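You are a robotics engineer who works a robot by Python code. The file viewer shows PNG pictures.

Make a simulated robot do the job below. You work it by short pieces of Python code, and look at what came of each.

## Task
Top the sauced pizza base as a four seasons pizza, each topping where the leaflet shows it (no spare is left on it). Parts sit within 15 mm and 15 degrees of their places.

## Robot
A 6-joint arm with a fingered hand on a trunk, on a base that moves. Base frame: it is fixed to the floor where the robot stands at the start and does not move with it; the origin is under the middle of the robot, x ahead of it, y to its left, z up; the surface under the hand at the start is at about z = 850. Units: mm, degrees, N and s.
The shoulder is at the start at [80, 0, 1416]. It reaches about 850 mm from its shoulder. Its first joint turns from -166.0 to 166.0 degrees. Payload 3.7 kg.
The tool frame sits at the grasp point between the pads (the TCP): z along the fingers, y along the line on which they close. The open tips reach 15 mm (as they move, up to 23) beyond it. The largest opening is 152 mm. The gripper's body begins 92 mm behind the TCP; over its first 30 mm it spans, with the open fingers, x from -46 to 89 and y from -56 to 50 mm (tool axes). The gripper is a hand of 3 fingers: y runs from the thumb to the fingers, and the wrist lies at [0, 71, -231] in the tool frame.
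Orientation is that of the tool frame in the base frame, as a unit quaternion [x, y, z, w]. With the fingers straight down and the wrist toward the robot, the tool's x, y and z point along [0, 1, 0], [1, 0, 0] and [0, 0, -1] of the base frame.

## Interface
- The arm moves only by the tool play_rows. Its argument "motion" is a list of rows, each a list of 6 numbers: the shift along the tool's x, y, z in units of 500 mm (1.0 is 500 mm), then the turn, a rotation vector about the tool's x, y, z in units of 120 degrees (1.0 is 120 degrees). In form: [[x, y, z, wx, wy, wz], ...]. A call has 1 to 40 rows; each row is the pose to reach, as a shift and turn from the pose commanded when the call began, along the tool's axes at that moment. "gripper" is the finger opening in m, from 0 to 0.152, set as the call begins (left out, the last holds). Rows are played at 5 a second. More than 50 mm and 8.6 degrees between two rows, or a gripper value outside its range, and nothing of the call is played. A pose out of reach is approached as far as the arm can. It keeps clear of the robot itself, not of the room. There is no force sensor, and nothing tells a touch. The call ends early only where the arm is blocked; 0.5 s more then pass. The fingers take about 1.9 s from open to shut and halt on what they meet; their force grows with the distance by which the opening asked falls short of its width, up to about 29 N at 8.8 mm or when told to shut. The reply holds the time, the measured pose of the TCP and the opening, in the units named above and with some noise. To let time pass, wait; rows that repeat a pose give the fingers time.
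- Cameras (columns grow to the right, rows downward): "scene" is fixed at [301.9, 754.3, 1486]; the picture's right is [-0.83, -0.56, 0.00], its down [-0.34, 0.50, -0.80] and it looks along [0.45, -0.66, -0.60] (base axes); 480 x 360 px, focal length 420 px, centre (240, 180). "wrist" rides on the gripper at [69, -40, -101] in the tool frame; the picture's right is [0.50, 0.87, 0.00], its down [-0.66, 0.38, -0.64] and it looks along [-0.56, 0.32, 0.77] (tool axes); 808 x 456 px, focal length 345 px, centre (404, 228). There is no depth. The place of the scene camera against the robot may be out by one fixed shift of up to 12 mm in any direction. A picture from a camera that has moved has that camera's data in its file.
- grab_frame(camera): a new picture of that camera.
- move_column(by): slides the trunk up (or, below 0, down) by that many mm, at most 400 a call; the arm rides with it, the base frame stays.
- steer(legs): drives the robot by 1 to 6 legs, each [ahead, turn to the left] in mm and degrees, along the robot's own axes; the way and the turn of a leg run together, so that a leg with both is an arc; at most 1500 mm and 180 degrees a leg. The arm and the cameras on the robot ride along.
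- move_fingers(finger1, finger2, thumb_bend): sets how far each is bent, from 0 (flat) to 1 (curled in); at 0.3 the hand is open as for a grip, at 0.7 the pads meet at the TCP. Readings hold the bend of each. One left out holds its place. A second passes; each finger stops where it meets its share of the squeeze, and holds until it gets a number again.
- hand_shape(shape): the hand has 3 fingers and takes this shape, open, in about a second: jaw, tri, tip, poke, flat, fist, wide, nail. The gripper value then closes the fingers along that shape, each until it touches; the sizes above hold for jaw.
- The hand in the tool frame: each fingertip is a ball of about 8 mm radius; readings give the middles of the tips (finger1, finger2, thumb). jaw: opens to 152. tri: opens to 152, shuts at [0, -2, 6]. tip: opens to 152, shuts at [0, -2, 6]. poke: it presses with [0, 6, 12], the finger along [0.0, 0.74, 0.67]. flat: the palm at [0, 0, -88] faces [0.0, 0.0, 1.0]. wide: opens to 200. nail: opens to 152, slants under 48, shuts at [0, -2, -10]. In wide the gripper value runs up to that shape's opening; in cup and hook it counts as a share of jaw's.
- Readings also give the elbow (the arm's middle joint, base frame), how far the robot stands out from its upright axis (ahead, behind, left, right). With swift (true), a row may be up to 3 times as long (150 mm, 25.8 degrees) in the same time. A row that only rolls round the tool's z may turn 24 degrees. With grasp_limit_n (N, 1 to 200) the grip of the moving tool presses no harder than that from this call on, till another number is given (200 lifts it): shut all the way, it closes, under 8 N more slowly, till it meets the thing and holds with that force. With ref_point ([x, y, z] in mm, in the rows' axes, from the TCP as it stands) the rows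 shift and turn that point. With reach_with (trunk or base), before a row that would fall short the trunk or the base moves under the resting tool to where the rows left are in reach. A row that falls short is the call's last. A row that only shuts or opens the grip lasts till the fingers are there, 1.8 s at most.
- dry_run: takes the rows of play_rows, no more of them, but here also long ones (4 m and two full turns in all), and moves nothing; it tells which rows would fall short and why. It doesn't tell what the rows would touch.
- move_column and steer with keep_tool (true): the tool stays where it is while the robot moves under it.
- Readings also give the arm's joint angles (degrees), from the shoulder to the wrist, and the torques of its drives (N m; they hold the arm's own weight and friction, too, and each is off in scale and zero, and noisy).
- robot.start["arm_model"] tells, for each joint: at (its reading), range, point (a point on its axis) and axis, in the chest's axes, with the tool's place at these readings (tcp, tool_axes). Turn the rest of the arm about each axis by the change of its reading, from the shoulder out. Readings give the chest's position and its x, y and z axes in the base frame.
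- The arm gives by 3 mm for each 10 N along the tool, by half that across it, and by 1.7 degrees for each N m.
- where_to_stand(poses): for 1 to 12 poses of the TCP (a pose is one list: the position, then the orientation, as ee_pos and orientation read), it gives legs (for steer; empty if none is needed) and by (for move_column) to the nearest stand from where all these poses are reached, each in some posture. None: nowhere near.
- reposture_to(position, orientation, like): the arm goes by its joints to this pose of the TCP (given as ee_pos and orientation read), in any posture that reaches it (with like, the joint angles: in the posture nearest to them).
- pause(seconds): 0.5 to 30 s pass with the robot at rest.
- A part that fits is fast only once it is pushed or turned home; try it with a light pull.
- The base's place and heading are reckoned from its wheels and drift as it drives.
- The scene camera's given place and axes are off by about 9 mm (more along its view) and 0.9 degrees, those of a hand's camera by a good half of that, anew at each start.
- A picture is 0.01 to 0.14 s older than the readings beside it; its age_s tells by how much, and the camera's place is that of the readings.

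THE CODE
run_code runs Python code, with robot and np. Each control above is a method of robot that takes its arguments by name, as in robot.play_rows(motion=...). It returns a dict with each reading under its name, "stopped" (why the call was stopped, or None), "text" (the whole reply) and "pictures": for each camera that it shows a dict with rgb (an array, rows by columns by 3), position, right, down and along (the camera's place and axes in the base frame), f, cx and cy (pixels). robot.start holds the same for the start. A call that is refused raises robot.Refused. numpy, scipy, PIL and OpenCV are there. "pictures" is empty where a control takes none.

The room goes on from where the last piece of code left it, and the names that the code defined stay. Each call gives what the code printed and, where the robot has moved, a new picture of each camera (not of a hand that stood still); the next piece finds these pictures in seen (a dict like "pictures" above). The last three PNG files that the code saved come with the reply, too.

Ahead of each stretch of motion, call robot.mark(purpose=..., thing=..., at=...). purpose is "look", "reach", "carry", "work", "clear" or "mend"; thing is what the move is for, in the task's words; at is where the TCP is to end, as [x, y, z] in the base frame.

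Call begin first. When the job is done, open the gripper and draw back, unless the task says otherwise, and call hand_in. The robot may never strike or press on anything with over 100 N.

Request:
begin()

```text
The code runs in /workdir/runs/start0.
time: 0.0
ee_pos: [524.6, -291.3, 1068.6]
orientation: [0.707, 0.707, 0.0, -0.002]
finger_gap: 152.0
shape: jaw
bend: [0.3, 0.3, 0.3]
fingertips: [[73.2, 42.2, 6.3], [-72.8, 41.6, 6.0], [-0.4, -84.5, 6.1]]
joint angles: [29.5, 77.8, 0.0, 2.3, -20.4, -114.9, -32.4]
joint torques: [-0.24, 15.54, 0.31, 3.09, -0.18, -0.42, 0.14]
elbow: [375.7, -167.9, 1375.0]
trunk travel left (down, up): [-776.0, 64.0]
robot x, y, heading: [2.1, 1.1, -0.3]
stands out: [657.0, 268.0, 304.0, 377.0]
chest position: [-1.1, -0.3, 1415.9]
chest axes: [[1.0, 0.0, 0.0], [0.0, 1.0, 0.0001], [0.0, -0.0001, 1.0]]
at 0 s; pictures: scene, wrist
```

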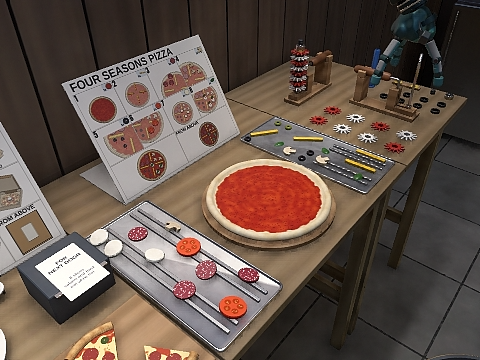

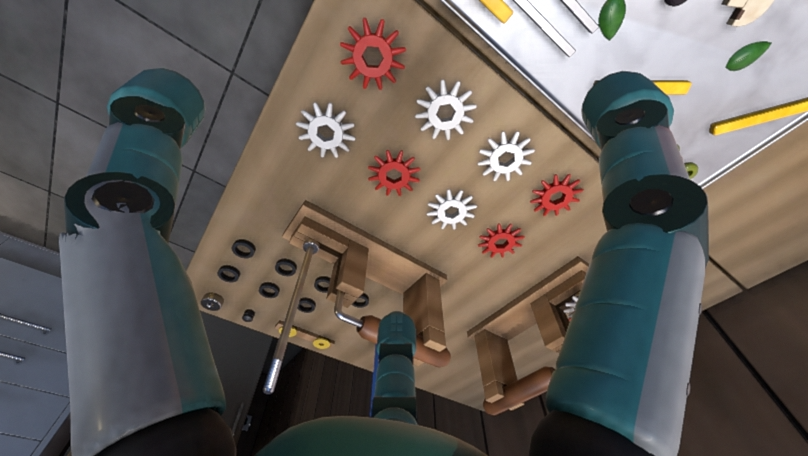

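```python
from PIL import Image
import cv2, json
st = robot.start
print({k:(v if k!='pictures' else None) for k,v in st.items()})
for k,p in st['pictures'].items():
    print(k,{a:(b if a!='rgb' else b.shape) for a,b in p.items()})
def up(rgb, box, s, name):
    im = Image.fromarray(rgb).crop(box)
    im = im.resize((int(im.width*s), int(im.height*s)), Image.LANCZOS)
    im.save(name)
sc = st['pictures']['scene']['rgb']
up(sc,(0,0,480,360),3,'scene3.png')
up(sc,(55,25,250,210),6,'leaf.png')
```

```text
{'stopped': None, 'text': 'time: 0.0\nee_pos: [524.6, -291.3, 1068.6]\norientation: [0.707, 0.707, 0.0, -0.002]\nfinger_gap: 152.0\nshape: jaw\nbend: [0.3, 0.3, 0.3]\nfingertips: [[73.2, 42.2, 6.3], [-72.8, 41.6, 6.0], [-0.4, -84.5, 6.1]]\njoint angles: [29.5, 77.8, 0.0, 2.3, -20.4, -114.9, -32.4]\njoint torques: [-0.24, 15.54, 0.31, 3.09, -0.18, -0.42, 0.14]\nelbow: [375.7, -167.9, 1375.0]\ntrunk travel left (down, up): [-776.0, 64.0]\nrobot x, y, heading: [2.1, 1.1, -0.3]\nstands out: [657.0, 268.0, 304.0, 377.0]\nchest position: [-1.1, -0.3, 1415.9]\nchest axes: [[1.0, 0.0, 0.0], [0.0, 1.0, 0.0001], [0.0, -0.0001, 1.0]]', 'time': 0.0, 'ee_pos': [524.6, -291.3, 1068.6], 'orientation': [0.707, 0.707, 0.0, -0.002], 'finger_gap': 152.0, 'shape': 'jaw', 'bend': [0.3, 0.3, 0.3], 'fingertips': [[73.2, 42.2, 6.3], [-72.8, 41.6, 6.0], [-0.4, -84.5, 6.1]], 'joint angles': [29.5, 77.8, 0.0, 2.3, -20.4, -114.9, -32.4], 'joint torques': [-0.24, 15.54, 0.31, 3.09, -0.18, -0.42, 0.14], 'elbow': [375.7, -167.9, 1375.0], 'trunk travel left (down, up)': [-776.0, 64.0], 'robot x, y, heading': [2.1, 1.1, -0.3], 'stands out': [657.0, 268.0, 304.0, 377.0], 'chest position': [-1.1, -0.3, 1415.9], 'chest axes': [[1.0, 0.0, 0.0], [0.0, 1.0, 0.0001], [0.0, -0.0001, 1.0]], 'pictures': None, 'arm_model':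 {'at': [29.53, 77.83, 0.0, 2.29, -20.44, -114.94, -32.37], 'range': [[-164.0, 164.0], [-66.0, 124.0], [0.0, 0.0], [2.0, 147.0], [-164.0, 164.0], [-115.0, 55.0], [-172.0, 172.0]], 'point': [[79.9, 0.2, 98.3], [79.9, 0.2, 0.1], [167.0, -49.2, -21.5], [376.6, -168.0, -37.6], [443.2, -205.7, -86.5], [595.7, -292.1, -117.0], [550.6, -292.0, -170.6]], 'axis': [[0.0, -0.0001, -1.0], [-0.493, -0.8701, 0.0001], [0.0, 0.0, 0.0], [-0.493, -0.8701, 0.0001], [0.8572, -0.4857, -0.1715], [-0.4098, -0.8448, 0.3442], [-0.6444, 0.001, -0.7647]], 'slides': [False, False, False, False, False, False, False], 'tcp': [524.5, -291.8, -347.5], 'tool_axes': [[0.0004, 1.0, 0.001], [1.0, -0.0004, -0.0021], [-0.0021, 0.001, -1.0]]}}
scene {'position': array([ 301.9,  754.3, 1486. ]), 'right': array([-0.8281, -0.5606,  0.    ]), 'down': array([-0.3385,  0.5001, -0.7971]), 'along': array([ 0.4468, -0.66  , -0.6039]), 'f': 419.5, 'cx': 240.0, 'cy': 180.0, 'age_s': 0.087, 'rgb': (360, 480, 3)}
wrist {'position': array([ 485. , -221.7, 1169.2]), 'right': array([ 0.8659,  0.5003, -0.0023]), 'down': array([ 0.3848, -0.663 ,  0.6421]), 'along': array([ 0.3197, -0.5569, -0.7666]), 'f': 345.2, 'cx': 404.0, 'cy': 228.0, 'age_s': 0.028, 'rgb': (456, 808, 3)}
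at 0 s; pictures: scene3.png, leaf.png
```

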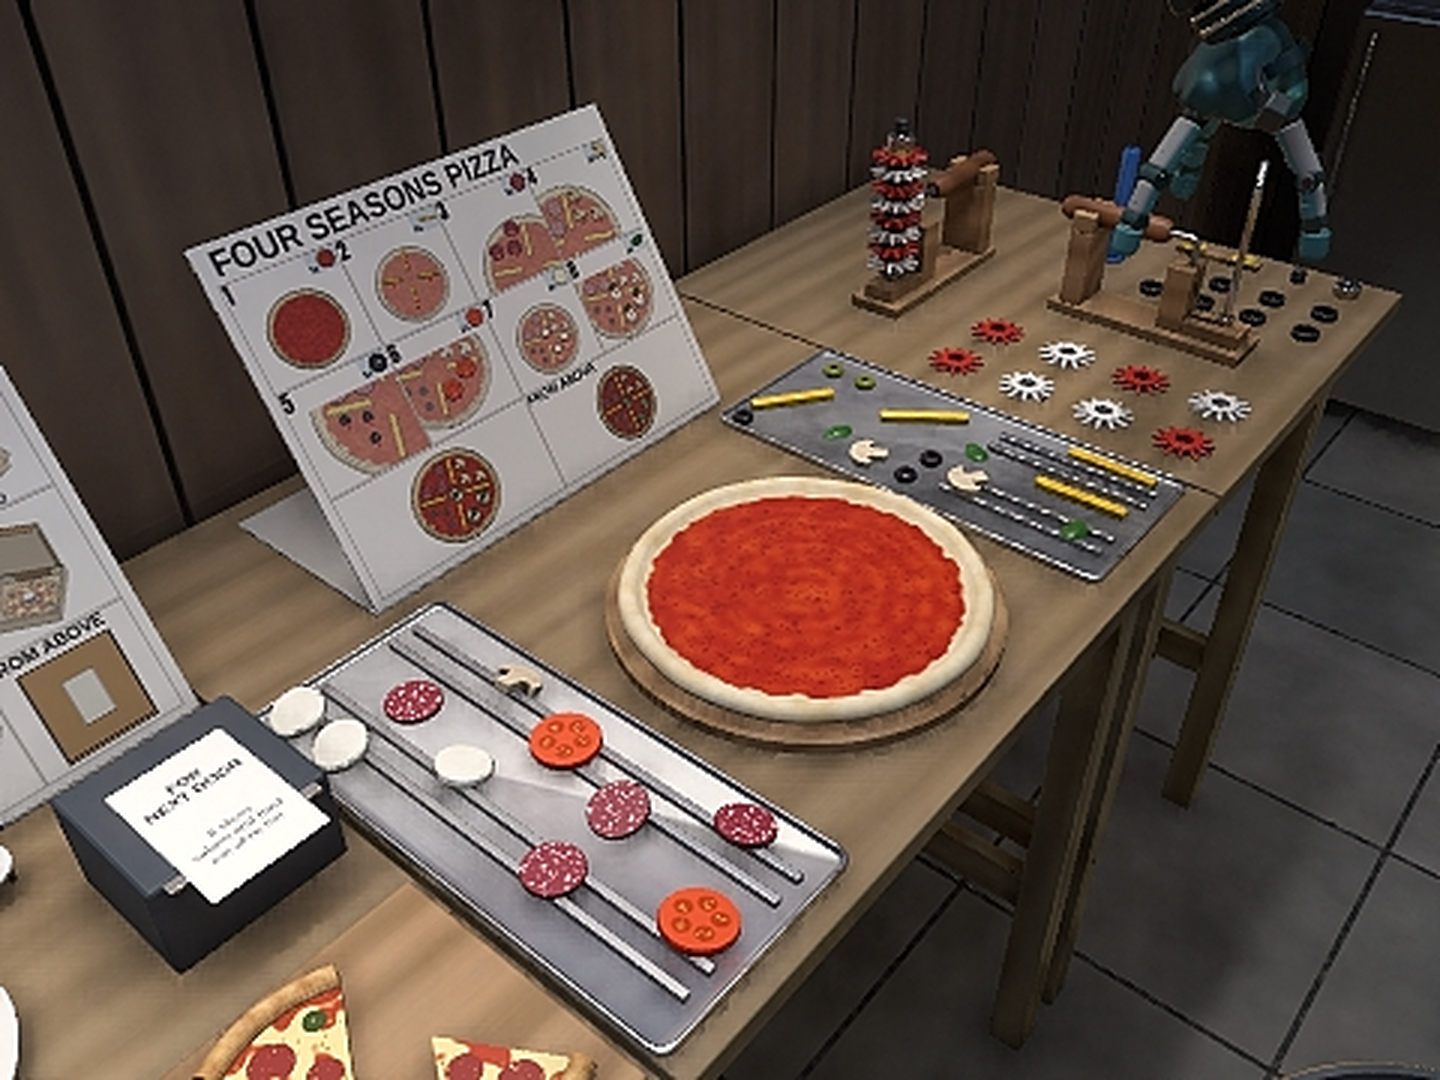

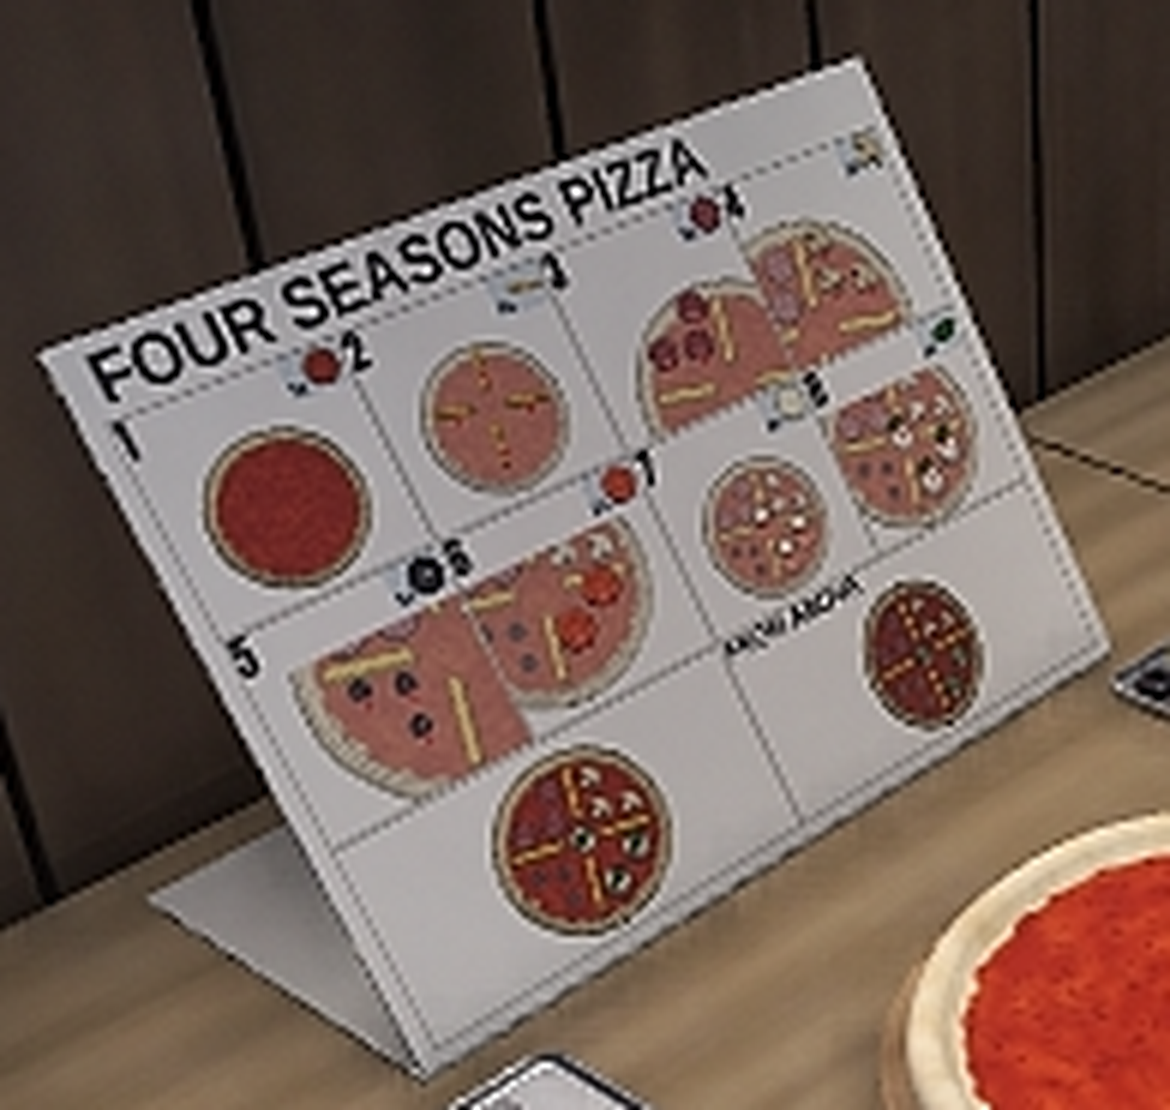

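```python
from scipy.spatial.transform import Rotation as R
def ray(p,u,v):
    d = p['along'] + p['right']*(u-p['cx'])/p['f'] + p['down']*(v-p['cy'])/p['f']
    return d/np.linalg.norm(d)
def onz(p,u,v,z):
    d = ray(p,u,v); t=(z-p['position'][2])/d[2]
    return p['position']+t*d
def proj(p,X):
    X=np.asarray(X,float)-p['position']
    z=X@p['along']
    return np.stack([p['cx']+p['f']*(X@p['right'])/z, p['cy']+p['f']*(X@p['down'])/z],-1)
S=st['pictures']['scene']
pts={'pizza':(806,592,868),'leafBL':(376,612,850),'leafBR':(720,402,850),'leafback':(240,524,850),
'trayL1':(437,602,855),'trayL2':(848,858,855),'trayL3':(660,1053,855),'trayR1':(722,416,855),'trayR2':(826,349,855),'trayR3':(1188,486,855),'trayR4':(1097,580,855),
'tabledge1':(770,1010,850),'tabledge2':(1220,495,850),'back':(680,285,850), 'boxtop':(222,697,920),'boxbot':(182,970,850)}
for k,(u,v,z) in pts.items(): print(k, onz(S,u/3,v/3,z).round(0))
fr=[robot.grab_frame(camera='scene') for i in range(12)]
print(fr[0].keys(), fr[0]['text'])
av=np.mean([f['pictures']['scene']['rgb'].astype(float) for f in fr],0)
print(np.std([f['pictures']['scene']['rgb'].astype(float) for f in fr],0).mean())
S_av=av.astype(np.uint8)
def ortho(p,rgb,x0,x1,y0,y1,z,s):
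    # top view: up = +x, right = -y
    xs=np.arange(x1,x0,-1/s); ys=np.arange(y1,y0,-1/s)
    X,Y=np.meshgrid(xs,ys,indexing='ij')
    uv=proj(p,np.stack([X,Y,np.full_like(X,z)],-1)).astype(np.float32)
    return cv2.remap(rgb,uv[...,0]-0.5,uv[...,1]-0.5,cv2.INTER_CUBIC)
Image.fromarray(ortho(S,S_av,350,950,-350,650,858,1.5)).save('ortho.png')
```

```text
pizza [667.  97. 868.]
leafBL [942. 286. 850.]
leafBR [ 898. -126.  850.]
leafback [1123.  270.  850.]
trayL1 [907. 255. 855.]
trayL2 [519. 291. 855.]
trayL3 [539. 463. 855.]
trayR1 [877. -99. 855.]
trayR2 [ 862. -269.  855.]
trayR3 [ 472. -231.  855.]
trayR4 [490. -60. 855.]
tabledge1 [505. 405. 850.]
tabledge2 [ 445. -241.  850.]
back [1081. -315.  850.]
boxtop [891. 452. 920.]
boxbot [799. 573. 850.]
dict_keys(['stopped', 'text', 'taken', 'pictures']) taken
0.7068175709621749
at 0 s; pictures: ortho.png
```

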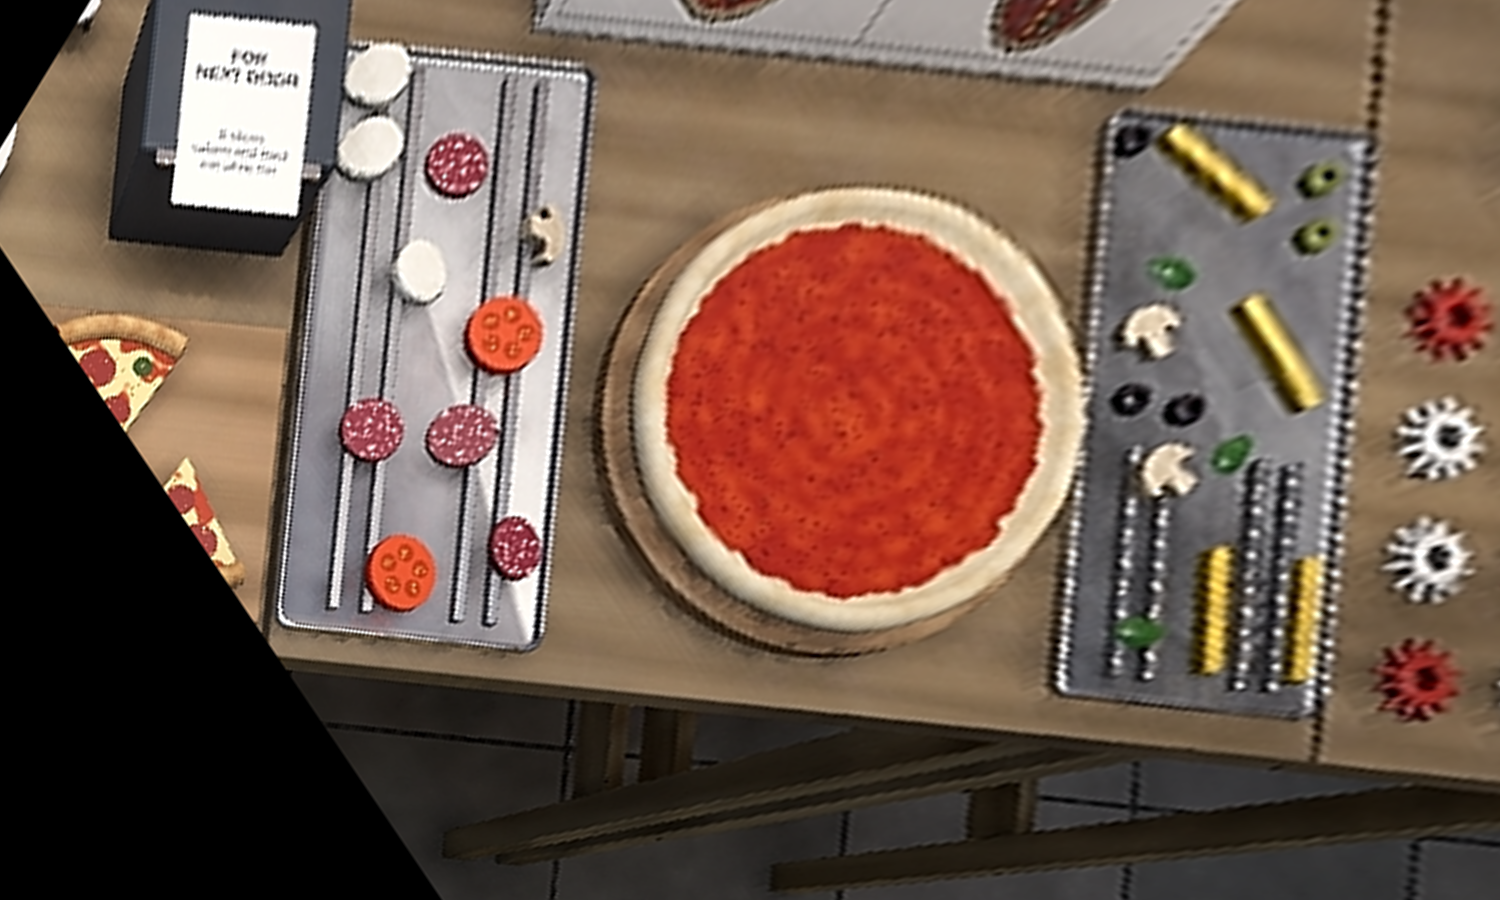

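```python
from scipy.optimize import least_squares
AM=st['arm_model']
AT=np.array(AM['at']); PT=np.array(AM['point']); AX=np.array(AM['axis']); RG=np.array(AM['range'])
T0p=np.array(AM['tcp']); T0R=np.array(AM['tool_axes']).T
U,_,Vt=np.linalg.svd(T0R); T0R=U@Vt
def fk(q,full=False):
    Rm=np.eye(3); t=np.zeros(3); pts=[]
    for i in range(7):
        pts.append(Rm@PT[i]+t)
        if i==2: continue
        a=AX[i]/np.linalg.norm(AX[i])
        Ri=R.from_rotvec(a*np.radians(q[i]-AT[i])).as_matrix()
        t=t+Rm@(PT[i]-Ri@PT[i]); Rm=Rm@Ri
    if full: return Rm@T0p+t, Rm@T0R, np.array(pts)
    return Rm@T0p+t, Rm@T0R
for q in ([0,0,0,2,0,0,0],[0,90,0,2,0,0,0],[0,90,0,90,0,0,0],[0,60,0,60,0,-30,0]):
    p,Rm,pts=fk(q,True); print(q,p.round(0),Rm.T.round(2).tolist(),pts.round(0).tolist())
# leaflet
BL=onz(S,376/3,612/3,850);BR=onz(S,720/3,402/3,850)
ex=(BR-BL)/np.linalg.norm(BR-BL); back=np.cross([0,0,1],ex)
def res(x):
    upv=back*np.sin(x[0])+np.array([0,0,1])*np.cos(x[0])
    return np.r_[proj(S,BL+upv*x[1])-np.array([185,250])/3, proj(S,BR+upv*x[1])-np.array([596,104])/3]
r=least_squares(res,[0.4,300]); print(np.degrees(r.x[0]),r.x[1],r.fun, np.linalg.norm(BR-BL), back)
for z in (200,300,400): print(onz(S,470,355,z))
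def Rdown(yaw):  # yaw = azimuth of tool y
    a=np.radians(yaw); y=np.array([np.cos(a),np.sin(a),0]); z=np.array([0,0,-1.]); return np.stack([np.cross(y,z),y,z],1)
def pose(p,Rm): return list(map(float,p))+R.from_matrix(Rm).as_quat().tolist()
for P in ([[667,97,875]],[[895,400,860]],[[860,-105,860]],[[667,97,875],[895,400,860],[860,-105,860],[540,-220,860],[570,380,860]]):
    print(P, robot.where_to_stand(poses=[pose(p,Rdown(180)) for p in P]))
```

```text
[0, 0, 0, 2, 0, 0, 0] [ 191.    0. -823.] [[0.0, 1.0, -0.0], [0.74, 0.0, 0.67], [0.67, -0.0, -0.74]] [[80.0, 0.0, 98.0], [80.0, 0.0, 0.0], [80.0, 0.0, -102.0], [115.0, 0.0, -341.0], [83.0, 0.0, -426.0], [89.0, 0.0, -604.0], [92.0, 0.0, -674.0]]
[0, 90, 0, 2, 0, 0, 0] [903.   0. 111.] [[0.0, 1.0, -0.0], [-0.67, 0.0, 0.74], [0.74, 0.0, 0.67]] [[80.0, 0.0, 98.0], [80.0, 0.0, 0.0], [182.0, 0.0, 0.0], [421.0, 0.0, 35.0], [506.0, 0.0, 3.0], [684.0, 0.0, 9.0], [754.0, 0.0, 12.0]]
[0, 90, 0, 90, 0, 0, 0] [362.   0. 519.] [[0.0, 1.0, -0.0], [-0.77, 0.0, -0.64], [-0.64, 0.0, 0.77]] [[80.0, 0.0, 98.0], [80.0, 0.0, 0.0], [182.0, 0.0, 0.0], [421.0, 0.0, 35.0], [456.0, 0.0, 119.0], [456.0, 0.0, 297.0], [456.0, 0.0, 367.0]]
[0, 60, 0, 60, 0, -30, 0] [859.   0.  54.] [[0.0, 1.0, -0.0], [-0.64, 0.0, 0.77], [0.77, 0.0, 0.64]] [[80.0, 0.0, 98.0], [80.0, 0.0, 0.0], [169.0, 0.0, -51.0], [393.0, 0.0, -140.0], [483.0, 0.0, -129.0], [637.0, 0.0, -40.0], [707.0, 0.0, -40.0]]
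30.156240935590706 298.27534841524863 [ 0.35749996 -0.19210704 -0.29514146  0.12993931] 414.39865907215943 [ 0.99426696 -0.10692618  0.        ]
[  98.05402343 -287.68532159  200.        ]
[ 113.90518801 -206.66002442  300.        ]
[ 129.7563526  -125.63472725  400.        ]
[[667, 97, 875]] {'stopped': None, 'text': 'legs: [[75.0, 0.0]]\nby: -200.0', 'legs': [[75.0, 0.0]], 'by': -200.0, 'pictures': {}}
[[895, 400, 860]] {'stopped': None, 'text': 'legs: [[0.0, 21.8], [403.9, 0.0], [0.0, -21.8]]\nby: -200.0', 'legs': [[0.0, 21.8], [403.9, 0.0], [0.0, -21.8]], 'by': -200.0, 'pictures': {}}
[[860, -105, 860]] {'stopped': None, 'text': 'legs: [[0.0, 14.0], [309.2, 0.0], [0.0, -14.0]]\nby: -200.0', 'legs': [[0.0, 14.0], [309.2, 0.0], [0.0, -14.0]], 'by': -200.0, 'pictures': {}}
[[667, 97, 875], [895, 400, 860], [860, -105, 860], [540, -220, 860], [570, 380, 860]] {'stopped': None, 'text': 'legs: [[0.0, 21.8], [403.9, 0.0], [0.0, -21.8]]\nby: -100.0', 'legs': [[0.0, 21.8], [403.9, 0.0], [0.0, -21.8]], 'by': -100.0, 'pictures': {}}
at 0 s; pictures: scene, wrist
```

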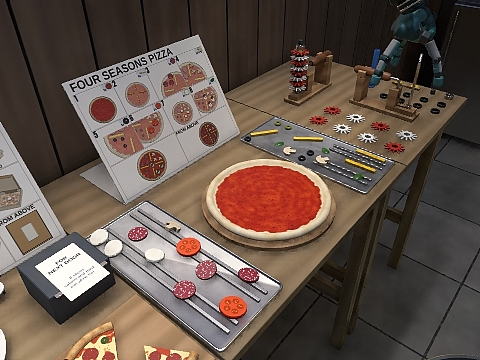

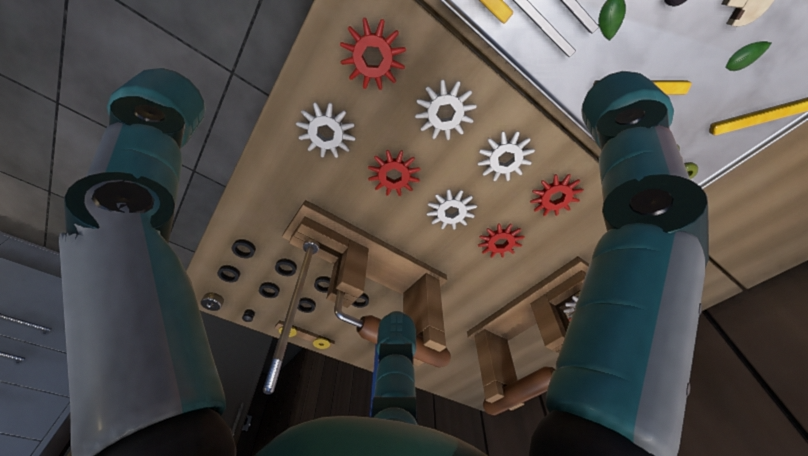

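```python
g=(255*(av/255)**0.5).astype(np.uint8)
up(g,(240,160,480,360),5,'under.png')
up(S_av,(210,105,410,205),7,'trayR.png')
up(S_av,(10,190,290,360),5,'trayL.png')
print(onz(S,337,346,0), onz(S,393,268,0))
```

```text
[ 498.08855212 -202.18310632    0.        ] [ 444.05591371 -709.43004152    0.        ]
at 0 s; pictures: under.png, trayR.png, trayL.png
```

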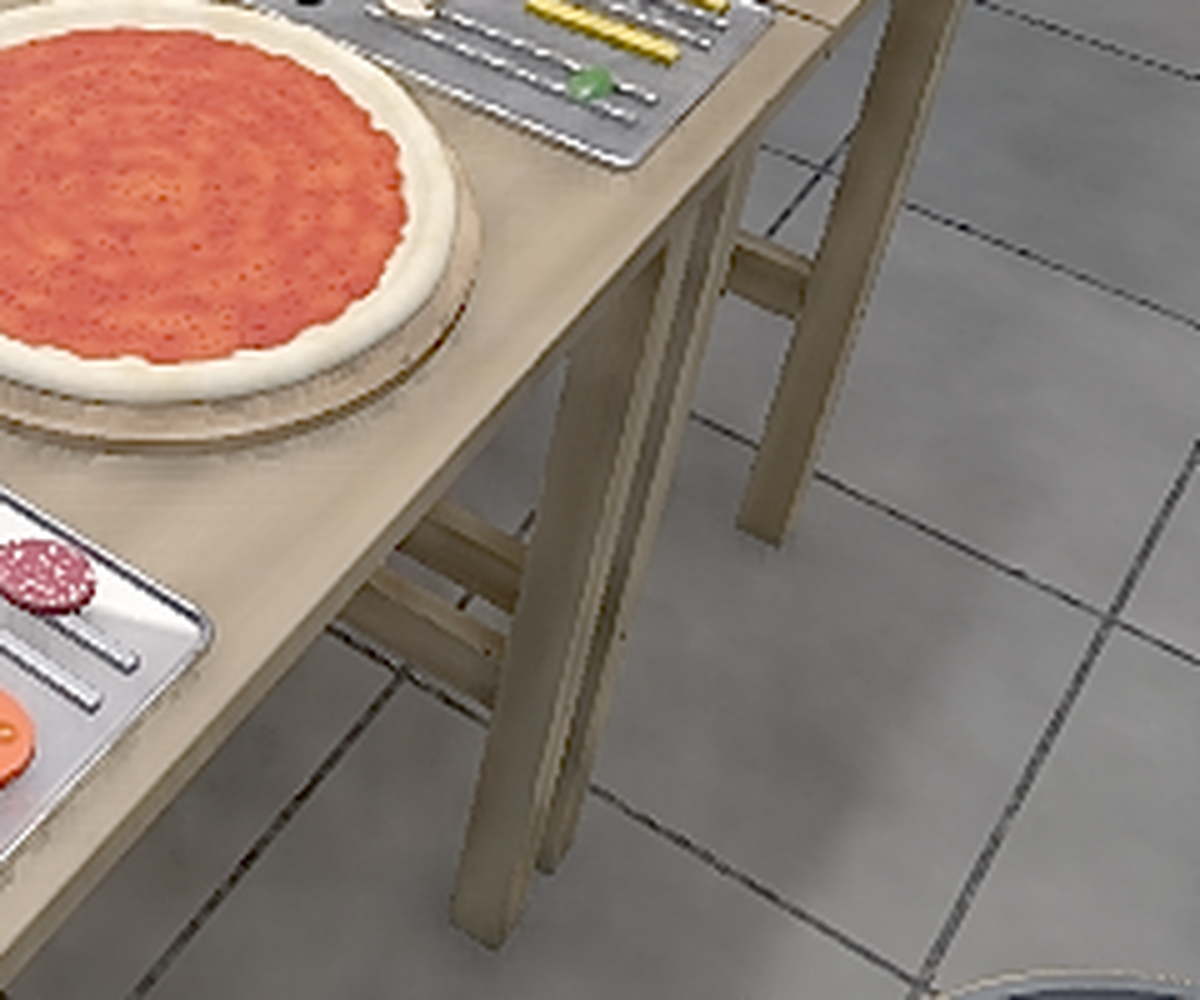

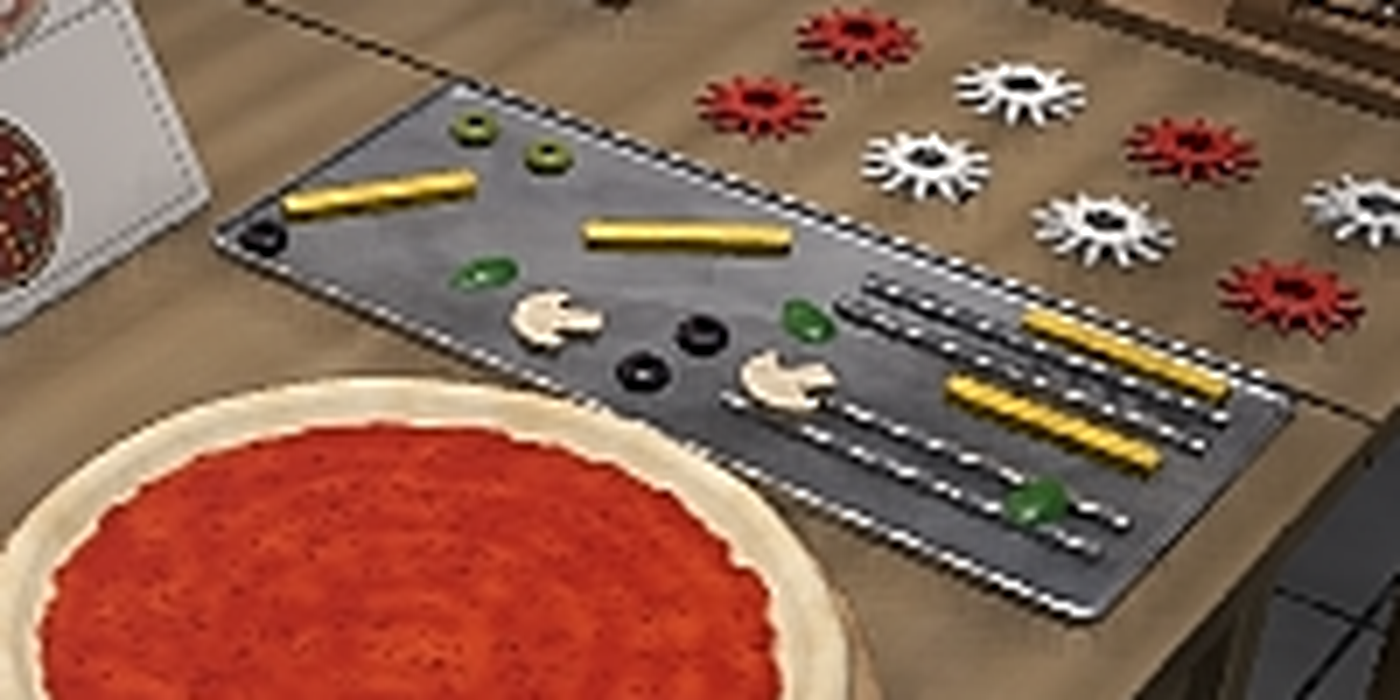

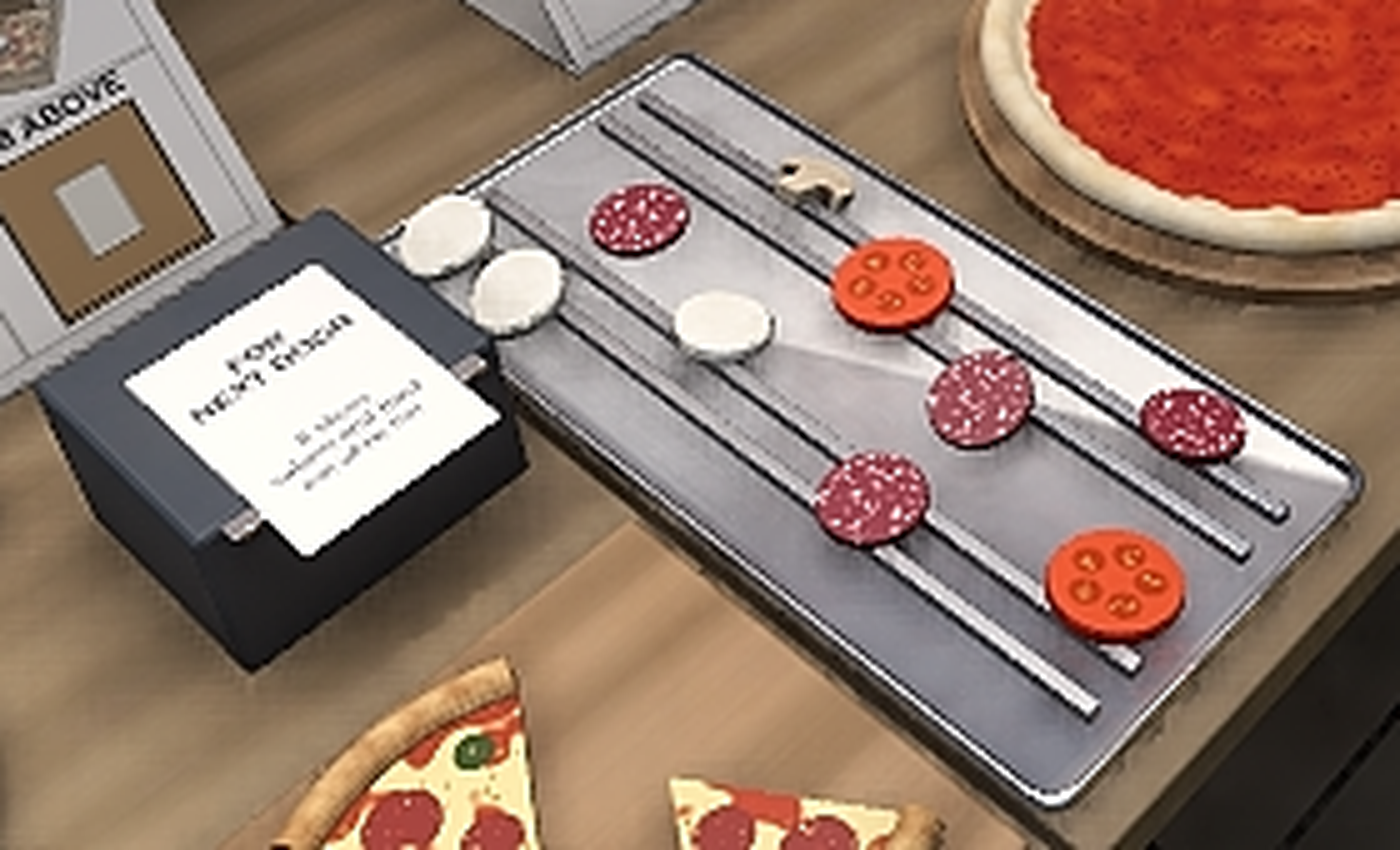

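```python
# analytic IK (chest frame), checked with fk
pz,Rz0,ptz=fk([0,90,0,2,0,0,0],True)
SH=np.array([79.9,0.2,0.1]); WR=Rz0.T@(ptz[5]-pz); print('wrist in tool',WR)
e0=ptz[3]-SH; f0=ptz[5]-ptz[3]
L1=np.hypot(e0[0],e0[2]); L2=np.hypot(f0[0],f0[2]); a1=np.degrees(np.arctan2(e0[2],e0[0])); a2=np.degrees(np.arctan2(f0[2],f0[0]))
print(L1,L2,a1,a2)
def ik(p,Rm,chest,head=0):
    Rh=R.from_euler('z',head,degrees=True).as_matrix()
    p=Rh.T@(np.array(p,float)-chest); Rm=Rh.T@Rm
    w=p+Rm@WR-SH; az=np.degrees(np.arctan2(w[1],w[0])); r=np.hypot(w[0],w[1]); D=np.hypot(r,w[2])
    c=(D*D-L1*L1-L2*L2)/(2*L1*L2)
    if abs(c)>1: return None
    b=np.degrees(np.arccos(c))
    up_=np.degrees(np.arctan2(w[2],r))-np.degrees(np.arctan2(L2*np.sin(np.radians(b)),L1+L2*c))
    q=np.array([-az,90+up_-a1,0,2+b-(a2-a1),0,0,0])
    _,R0=fk(q); 
    fl=Rz0.T@(ptz[6]-ptz[5]); fl/=np.linalg.norm(fl)
    ex=fl; ey=np.array([-1.,0,0]); ey-=ex*(ey@ex); ey/=np.linalg.norm(ey); B=np.stack([ex,ey,np.cross(ex,ey)],1)
    M=B.T@R0.T@Rm@B
    e=R.from_matrix(M).as_euler('XYX',degrees=True)
    out=[]
    for s in ([e[0],e[1],e[2]],[e[0]+180,-e[1],e[2]+180]):
        s=(np.array(s)+180)%360-180
        qq=q.copy(); qq[4:]=s*SG; out.append(qq)
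    return out
SG=np.array([1,1,1])
ch=np.array([0,0,1416.]); qt=np.array([10,50,0,60,30,-70,100.]); p_,R_=fk(qt); print(ik(p_+ch,R_,ch))
```

```text
wrist in tool [-6.41667742e-02  7.07343147e+01 -2.30633699e+02]
343.132779894565 264.0262198545903 5.859525924657501 -5.623709106341815
[array([  10.00327323,   49.99556654,    0.        ,   60.01747753,
       -150.04740642,   69.97261301,  -79.93757379]), array([ 10.00327323,  49.99556654,   0.        ,  60.01747753,
        29.95259358, -69.97261301, 100.06242621])]
at 0 s; pictures: none, as the robot has not moved
```

```python
def iksol(p,Rm,chest,head=0,m=2):
    s=ik(p,Rm,chest,head)
    if s is None: return None
    q=s[0] if s[0][5]<0 else s[1]
    ok=all(RG[i,0]+m<=q[i]<=RG[i,1]-m for i in (0,1,3,4,5,6))
    return q if ok else None
def ranges(p,chest,head=0):
    ok=[y for y in range(-180,360,5) if iksol(p,Rdown(y),chest,head) is not None]
    out=[];
    for y in ok:
        if out and y-out[-1][1]==5: out[-1][1]=y
        else: out.append([y,y])
    return [o for o in out if o[1]>0 and o[0]<200]
items={'mz1':(900,398),'mz2':(851,403),'mz3':(770,370),'s1':(841,345),'s2':(663,402),'s3':(659,342),'s4':(585,307),'muL':(793,287),'t1':(727,313),'t2':(569,383),
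'o1':(858,-105),'o2':(683,-103),'p1':(835,-160),'p2':(715,-200),'p3':(543,-159),'p4':(537,-219),'b1':(769,-131),'b3':(529,-109),
'pzF':(745,90),'pzN':(590,105),'pzL':(675,175),'pzR':(660,20)}
for chest in ([270,130,1416],[270,130,1316],[270,130,1236]):
    print(chest)
    for k,v in items.items(): print('  ',k,ranges([*v,860],np.array(chest,float)), 'hi',ranges([*v,930],np.array(chest,float)))
```

```text
[270, 130, 1416]
   mz1 [] hi [[180, 195]]
   mz2 [[180, 200]] hi [[140, 200]]
   mz3 [[100, 200]] hi [[50, 50], [95, 200]]
   s1 [[140, 195]] hi [[110, 195]]
   s2 [[100, 210]] hi [[130, 210]]
   s3 [[105, 205]] hi [[125, 205]]
   s4 [[120, 210]] hi [[140, 205]]
   muL [[80, 190]] hi [[90, 190]]
   t1 [[85, 195]] hi [[110, 195]]
   t2 [[125, 220]] hi [[145, 220]]
   o1 [[110, 145], [165, 200]] hi [[80, 145], [165, 230]]
   o2 [[30, 135], [155, 265]] hi [[55, 135], [155, 235]]
   p1 [[110, 140], [155, 185]] hi [[75, 140], [160, 220]]
   p2 [[40, 130], [145, 240]] hi [[-5, 125], [150, 280]]
   p3 [[20, 115], [135, 230]] hi [[40, 115], [135, 210]]
   p4 [[5, 110], [130, 230]] hi [[30, 105], [130, 210]]
   b1 [[50, 140], [155, 245]] hi [[10, 135], [160, 285]]
   b3 [[30, 120], [135, 225]] hi [[50, 115], [140, 205]]
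   pzF [[60, 165], [185, 290]] hi [[85, 165], [185, 265]]
   pzN [[80, 165], [185, 270]] hi [[100, 165], [185, 250]]
   pzL [[85, 180], [195, 290]] hi [[105, 175]]
   pzR [[60, 150], [170, 260]] hi [[80, 150], [170, 240]]
[270, 130, 1316]
   mz1 [[165, 195]] hi [[140, 195]]
   mz2 [[130, 200]] hi [[110, 195]]
   mz3 [[110, 200]] hi [[130, 195]]
   s1 [[95, 195]] hi [[100, 190]]
   s2 [[135, 210]] hi [[155, 205]]
   s3 [[135, 200]] hi [[155, 200]]
   s4 [[145, 205]] hi [[175, 200]]
   muL [[100, 190]] hi [[120, 185]]
   t1 [[120, 195]] hi [[140, 190]]
   t2 [[155, 215]] hi [[180, 215]]
   o1 [[70, 145], [165, 240]] hi [[50, 145], [165, 260]]
   o2 [[60, 135], [155, 230]] hi [[80, 130], [160, 210]]
   p1 [[65, 140], [160, 230]] hi [[45, 135], [160, 250]]
   p2 [[30, 125], [150, 245]] hi [[55, 125], [150, 220]]
   p3 [[50, 110], [135, 200]] hi [[70, 110], [140, 175]]
   p4 [[35, 105], [130, 200]] hi [[55, 105], [135, 180]]
   b1 [[40, 135], [160, 255]] hi [[65, 135], [160, 230]]
   b3 [[55, 115], [140, 200]] hi [[80, 110], [140, 170]]
   pzF [[90, 160], [185, 255]] hi [[110, 160], [190, 235]]
   pzN [[110, 165], [185, 240]] hi []
   pzL [[115, 175]] hi [[140, 175]]
   pzR [[85, 150], [170, 235]] hi [[110, 145], [175, 210]]
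[270, 130, 1236]
   mz1 [[140, 195]] hi [[130, 195]]
   mz2 [[110, 195]] hi [[95, 95], [105, 195]]
   mz3 [[130, 195]] hi [[150, 195]]
   s1 [[105, 190]] hi [[125, 190]]
   s2 [[160, 205]] hi [[195, 200]]
   s3 [[160, 200]] hi []
   s4 [[180, 200]] hi []
   muL [[125, 185]] hi [[145, 185]]
   t1 [[140, 190]] hi [[180, 190]]
   t2 [[185, 215]] hi []
   o1 [[45, 145], [170, 265]] hi [[65, 140], [170, 245]]
   o2 [[85, 130], [160, 205]] hi []
   p1 [[45, 135], [160, 255]] hi [[55, 135], [165, 245]]
   p2 [[55, 125], [150, 220]] hi [[75, 120], [155, 200]]
   p3 [[75, 110], [140, 170]] hi []
   p4 [[60, 105], [135, 175]] hi []
   b1 [[65, 135], [160, 230]] hi [[85, 130], [165, 210]]
   b3 [[90, 110], [140, 165]] hi []
   pzF [[115, 160], [190, 235]] hi []
   pzN [] hi []
   pzL [[145, 170]] hi []
   pzR [[115, 145], [175, 205]] hi []
at 0 s; pictures: none, as the robot has not moved
```

```python
def height(ub,vb,ut,vt,zb=850):
    b=onz(S,ub,vb,zb); r=least_squares(lambda h: proj(S,[b[0],b[1],h[0]])-[ut,vt],[1000]); return b.round(0),r.x.round(0),r.fun.round(1)
print('stack',height(893/3,298/3,902/3,120/3))
print('rod',height(1228/3,335/3,1264/3,160/3))
print('blue',height(1112/3,262/3,1130/3,148/3))
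print('box',height(182/3,970/3,148/3,897/3))
for k,v in items.items(): print('  ',k,[ranges([*v,862],np.array([190,0,h],float)) for h in (1470,1416,1330)], 'hi',ranges([*v,920],np.array([190,0,1416.])))
print(proj(S,[[524.6+42,-291.3+73,1062],[524.6-84,-291.3,1062]])*3)
```

```text
stack (array([ 864., -422.,  850.]), array([1049.]), array([2.4, 0.2]))
rod (array([ 527., -544.,  850.]), array([1038.]), array([3.6, 1. ]))
blue (array([ 694., -651.,  850.]), array([986.]), array([1.6, 0.3]))
box (array([799., 573., 850.]), array([918.]), array([ 0.6, -0.2]))
   mz1 [[], [], []] hi []
   mz2 [[], [], []] hi []
   mz3 [[], [], [[195, 210]]] hi []
   s1 [[], [], []] hi []
   s2 [[], [[185, 215]], [[145, 215]]] hi [[155, 215]]
   s3 [[[175, 215]], [[140, 210]], [[100, 210]]] hi [[115, 210]]
   s4 [[[110, 215]], [[-125, 215]], [[130, 215]]] hi [[120, 215]]
   muL [[], [], [[155, 200]]] hi [[170, 200]]
   t1 [[], [[165, 205]], [[125, 205]]] hi [[135, 205]]
   t2 [[[155, 225]], [[125, 225]], [[125, 220]]] hi [[-115, 15], [90, 220]]
   o1 [[], [], [[120, 160], [180, 220]]] hi [[130, 160], [180, 210]]
   o2 [[[35, 155], [175, 295]], [[40, 155], [175, 290]], [[75, 155], [180, 255]]] hi [[65, 155], [175, 265]]
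   p1 [[], [], [[105, 155], [175, 225]]] hi [[115, 155], [175, 215]]
   p2 [[[85, 150], [165, 230]], [[50, 145], [165, 260]], [[45, 145], [165, 265]]] hi [[15, 145], [165, 295]]
   p3 [[[30, 140], [160, 270]], [[50, 140], [160, 250]], [[75, 140], [160, 225]]] hi [[65, 140], [160, 235]]
   p4 [[[15, 130], [150, 270]], [[40, 130], [150, 245]], [[60, 130], [150, 220]]] hi [[55, 130], [150, 225]]
   b1 [[[115, 160], [175, 215]], [[85, 155], [175, 245]], [[45, 155], [175, 285]]] hi [[55, 155], [175, 275]]
   b3 [[[40, 150], [165, 270]], [[60, 150], [165, 255]], [[85, 145], [170, 230]]] hi [[75, 145], [170, 235]]
   pzF [[[115, 185]], [[80, 180]], [[85, 180]]] hi [[45, 50], [60, 180]]
   pzN [[[75, 190]], [[95, 190]], [[120, 185]]] hi [[115, 185]]
   pzL [[[90, 195]], [[-145, 195]], [[110, 190]]] hi [[100, 190]]
   pzR [[[-170, 175], [190, 355]], [[70, 175], [195, 295]], [[100, 170], [195, 270]]] hi [[90, 170], [195, 275]]
[[1123.76702389  245.22837309]
 [1308.36052792  250.52460775]]
at 0 s; pictures: none, as the robot has not moved
```

```python
LOG=[]
class St: pass
G=St()
def sync(r,force=True):
    G.r=r
    G.mp=np.array(r['ee_pos'],float); G.mR=R.from_quat(r['orientation']).as_matrix()
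    G.chest=np.array(r['chest position'],float); G.head=r['robot x, y, heading'][2]
    if force: G.p=G.mp.copy(); G.R=G.mR.copy()
def brief(r):
    Rm=R.from_quat(r['orientation']).as_matrix()
    print('t',r['time'],'stopped',r['stopped'],'pos',r['ee_pos'],'yaw %.1f'%np.degrees(np.arctan2(Rm[1,1],Rm[0,1])),'z',Rm[:,2].round(3),'gap',r['finger_gap'],'bend',r['bend'],'\n   tips',r['fingertips'],'q',r['joint angles'],'chest',r['chest position'])
robot.mark(purpose='reach',thing='pepper strips on the right tray',at=[720,-291,1069])
r=robot.steer(legs=[[195,0]])
sync(r); print(r['text'])
```

```text
time: 2.1
ee_pos: [719.2, -292.5, 1068.3]
orientation: [0.707, 0.707, -0.001, -0.002]
finger_gap: 152.0
shape: jaw
bend: [0.3, 0.3, 0.3]
fingertips: [[73.2, 42.2, 6.3], [-72.8, 41.6, 6.0], [-0.4, -84.5, 6.1]]
joint angles: [29.5, 77.8, 0.0, 2.3, -20.4, -114.9, -32.4]
joint torques: [-1.27, 15.53, -0.66, 3.86, -0.25, -0.46, 0.26]
elbow: [568.5, -168.5, 1379.3]
trunk travel left (down, up): [-776.0, 64.0]
robot x, y, heading: [193.9, -2.9, -0.1]
stands out: [659.0, 268.0, 304.0, 377.0]
chest position: [196.0, -0.3, 1415.5]
chest axes: [[1.0, -0.0019, -0.0019], [0.0019, 1.0, 0.0002], [0.0019, -0.0002, 1.0]]
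at 2 s; pictures: scene, wrist
```

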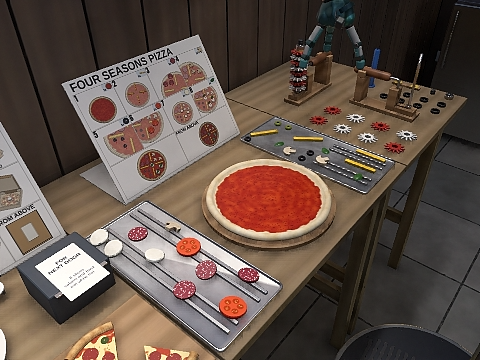

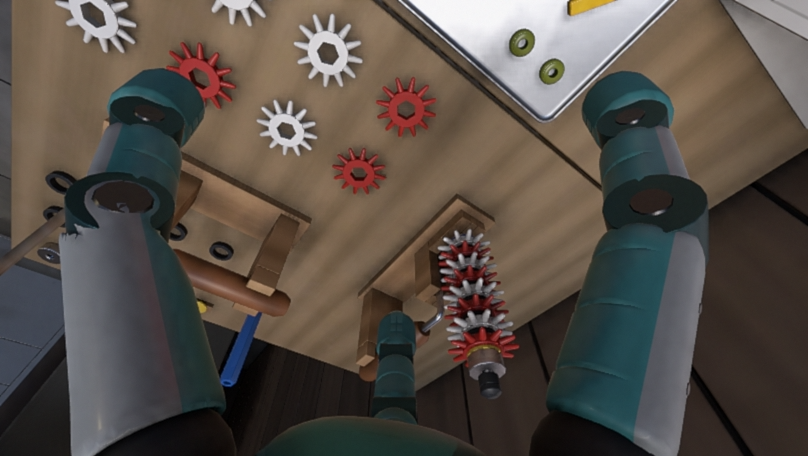

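```python
W=[]  # stored wrist views
def keep(name,n=4):
    fs=[robot.grab_frame(camera='wrist')['pictures']['wrist'] for i in range(n)]
    p=dict(fs[-1]); 
    p['rgb']=np.mean([f['rgb'].astype(float) for f in fs],0).round().astype(np.uint8)
    for k in ('position','right','down','along'): p[k]=np.mean([f[k] for f in fs],0)
    p['name']=name; p['tcp']=G.mp.copy(); p['Rm']=G.mR.copy(); p['cp']=G.p.copy(); p['cR']=G.R.copy()
    W.append(p); V[name]=p; return p
V={}
V['start']=dict(st['pictures']['wrist'])
p=keep('drive')
print([ (k,p[k]) for k in ('position','right','down','along')])
robot.mark(purpose='reach',thing='pepper strip',at=[719,-292,1068])
r=robot.hand_shape(shape='nail'); sync(r,False); print(r['text'])
```

```text
[('position', array([ 680.1, -223.8, 1169.9])), ('right', array([ 0.8666,  0.4989, -0.0018])), ('down', array([ 0.3838, -0.6646,  0.6412])), ('along', array([ 0.3187, -0.5563, -0.7674]))]
time: 3.0
ee_pos: [717.0, -294.0, 1069.3]
orientation: [0.707, 0.707, 0.0, -0.002]
finger_gap: 152.0
shape: nail
bend: [0.3, 0.3, 0.3]
fingertips: [[73.2, 42.2, 6.3], [-72.8, 41.6, 6.0], [-0.4, -84.5, 6.1]]
joint angles: [29.5, 77.8, 0.0, 2.3, -20.4, -114.9, -32.4]
joint torques: [-0.7, 15.79, -0.34, 3.1, -0.2, -0.28, 0.17]
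elbow: [567.4, -170.3, 1376.4]
trunk travel left (down, up): [-776.0, 64.0]
robot x, y, heading: [193.8, -2.9, -0.1]
stands out: [657.0, 268.0, 304.0, 377.0]
chest position: [193.8, -0.6, 1415.7]
chest axes: [[1.0, -0.0019, 0.0004], [0.0019, 1.0, 0.0001], [-0.0004, -0.0001, 1.0]]
at 3 s; pictures: scene, wrist
```

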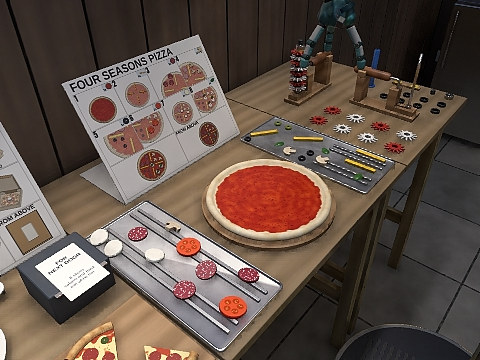

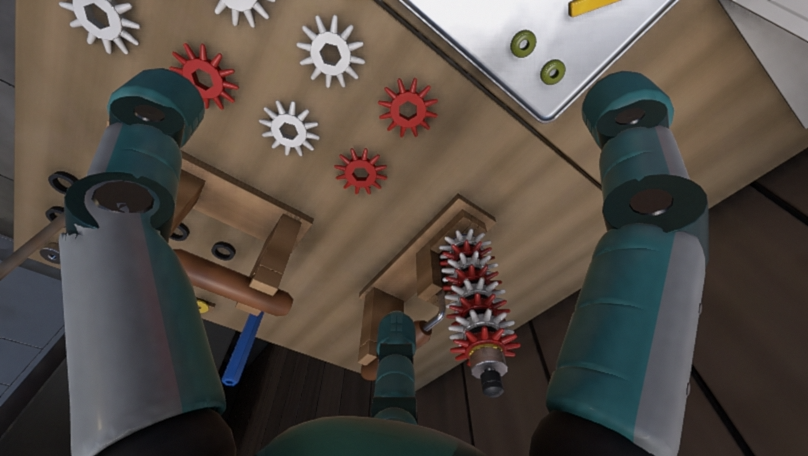

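```python
from scipy.spatial.transform import Slerp
# camera in tool frame (nominal, from the data)
p=V['drive']; Rm=R.from_quat([0.707,0.707,0,-0.002]).as_matrix()
CAMp=np.array([69.,-40,-101]); 
CAMR=np.stack([[0.5,0.866,0],[-0.6634,0.383,-0.6428],[-0.5567,0.3214,0.766]],1)
print(Rm.T@(st['pictures']['wrist']['position']-np.array(st['ee_pos'])), Rm.T@np.stack([st['pictures']['wrist'][k] for k in ('right','down','along')],1))
tilt=np.radians(30.1); upv=back*np.sin(tilt)+np.array([0,0,1])*np.cos(tilt); nrm=np.cross(ex,upv); print(nrm)
def tool_from_cam(cp,along,down):
    along=along/np.linalg.norm(along); down=down-along*(down@along); down/=np.linalg.norm(down)
    C=np.stack([np.cross(down,along),down,along],1); Rm=C@CAMR.T
    return cp-Rm@CAMp,Rm
def rows_for(wps,vlin=45,vang=8.0,ease=True):
    # wps: list of (pos,R); returns list of poses along the polyline
    out=[]; p0,R0=G.p,G.R
    for w in wps:
        p1,R1=np.array(w[0],float),w[1]
        vl=w[2] if len(w)>2 else vlin
        rv=R.from_matrix(R0.T@R1).as_rotvec()
        n=int(max(1,np.ceil(max(np.linalg.norm(p1-p0)/vl,np.degrees(np.linalg.norm(rv))/vang)-1e-6)))
        for i in range(1,n+1):
            out.append((p0+(p1-p0)*i/n, R0@R.from_rotvec(rv*i/n).as_matrix()))
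        p0,R0=p1,R1
    return out
def torows(ps):
    rows=[]
    for p1,R1 in ps:
        rv=R.from_matrix(G.R.T@R1).as_rotvec()
        rows.append([*(G.R.T@(p1-G.p)/500),*(np.degrees(rv)/120)])
    return [[float(x) for x in r] for r in rows]
def check(ps,verbose=True):
    bad=0
    for i,(p1,R1) in enumerate(ps):
        q=iksol(p1,R1,G.chest,G.head,0.5)
        if q is None:
            bad+=1
            s=ik(p1,R1,G.chest,G.head)
            if verbose: print('row',i,p1.round(0),'BAD',None if s is None else (s[0] if s[0][5]<0 else s[1]).round(0))
    return bad
def play(ps,gripper=None,**kw):
    rows=torows(ps)
    if gripper is not None: kw['gripper']=gripper/1000
    r=robot.play_rows(motion=rows,**kw)
    G.p,G.R=ps[-1][0].copy(),ps[-1][1].copy()
    sync(r,False); brief(r)
    err=G.mp-G.p; ea=np.degrees(R.from_matrix(G.R.T@G.mR).magnitude())
    print('   err',err.round(1),'%.1f deg'%ea)
    if r['stopped'] or 'short' in r['text']: print(r['text'])
    return r
sync(r,True)
for u,v,d,dn in [(250,150,280,0),(250,150,280,10),(250,150,300,0),(270,150,270,10)]:
  for roll in (0,20,40,-20):
    tgt=BL+ex*u+upv*v; al=R.from_rotvec(-ex*np.radians(dn)).apply(-nrm)
    dwn=R.from_rotvec(al*np.radians(roll)).apply(upv)
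    tp,tR=tool_from_cam(tgt-al*d,al,dwn)
    s=ik(tp,tR,G.chest,G.head)
    print(u,v,d,dn,roll,al.round(2),tp.round(0),tR[:,2].round(2),(tp+tR@WR).round(0),None if s is None else (s[0] if s[0][5]<0 else s[1]).round(0))
```

```text
[  69.88414468  -39.88414468 -100.29028531] [[ 0.50029496 -0.66117941 -0.55906508]
 [ 0.86590504  0.38297941  0.32186508]
 [ 0.00126576 -0.64505892  0.7641141 ]]
[-0.86019147  0.09250734  0.50151074]
250 150 280 0 0 [ 0.86 -0.09 -0.5 ] [ 858.   44. 1052.] [ 0.34 -0.04 -0.94] [ 820.  110. 1281.] [ -11.   54.    0.   52.  -35. -116.  -49.]
250 150 280 0 20 [ 0.86 -0.09 -0.5 ] [ 858.   45. 1053.] [ 0.38  0.18 -0.91] [ 818.   47. 1290.] [  -5.   52.    0.   59.  -16. -119.  -40.]
250 150 280 0 40 [ 0.86 -0.09 -0.5 ] [ 859.   46. 1053.] [ 0.46  0.37 -0.81] [ 806.  -14. 1281.] [   1.   48.    0.   64.    4. -120.  -29.]
250 150 280 0 -20 [ 0.86 -0.09 -0.5 ] [ 858.   43. 1053.] [ 0.33 -0.26 -0.91] [ 810.  166. 1254.] [ -17.   54.    0.   45.  -52. -110.  -55.]
250 150 280 10 0 [ 0.76 -0.08 -0.64] [ 873.   42. 1074.] [ 0.17 -0.02 -0.99] [ 874.  104. 1308.] None
250 150 280 10 20 [ 0.76 -0.08 -0.64] [ 873.   44. 1075.] [ 0.22  0.2  -0.96] [ 875.   41. 1316.] None
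250 150 280 10 40 [ 0.76 -0.08 -0.64] [ 873.   45. 1075.] [ 0.31  0.38 -0.87] [ 861.  -20. 1307.] [   2.   65.    0.   34.    5. -116.  -30.]
250 150 280 10 -20 [ 0.76 -0.08 -0.64] [ 873.   41. 1074.] [ 0.17 -0.24 -0.96] [ 860.  160. 1284.] None
250 150 300 0 0 [ 0.86 -0.09 -0.5 ] [ 841.   46. 1062.] [ 0.34 -0.04 -0.94] [ 802.  111. 1291.] [ -12.   50.    0.   62.  -37. -121.  -53.]
250 150 300 0 20 [ 0.86 -0.09 -0.5 ] [ 841.   47. 1063.] [ 0.38  0.18 -0.91] [ 801.   49. 1301.] [  -5.   49.    0.   68.  -17. -125.  -42.]
250 150 300 0 40 [ 0.86 -0.09 -0.5 ] [ 842.   48. 1063.] [ 0.46  0.37 -0.81] [ 789.  -13. 1291.] [   1.   45.    0.   72.    4. -125.  -29.]
250 150 300 0 -20 [ 0.86 -0.09 -0.5 ] [ 841.   44. 1063.] [ 0.33 -0.26 -0.91] [ 793.  168. 1264.] [ -18.   50.    0.   56.  -54. -114.  -60.]
270 150 270 10 0 [ 0.76 -0.08 -0.64] [ 878.   22. 1068.] [ 0.17 -0.02 -0.99] [ 880.   83. 1301.] None
270 150 270 10 20 [ 0.76 -0.08 -0.64] [ 878.   23. 1068.] [ 0.22  0.2  -0.96] [ 880.   20. 1309.] None
270 150 270 10 40 [ 0.76 -0.08 -0.64] [ 879.   24. 1069.] [ 0.31  0.38 -0.87] [ 866.  -41. 1301.] [   4.   69.    0.   24.    4. -110.  -32.]
270 150 270 10 -20 [ 0.76 -0.08 -0.64] [ 878.   20. 1068.] [ 0.17 -0.24 -0.96] [ 866.  140. 1277.] None
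at 3 s; pictures: none, as the robot has not moved
```

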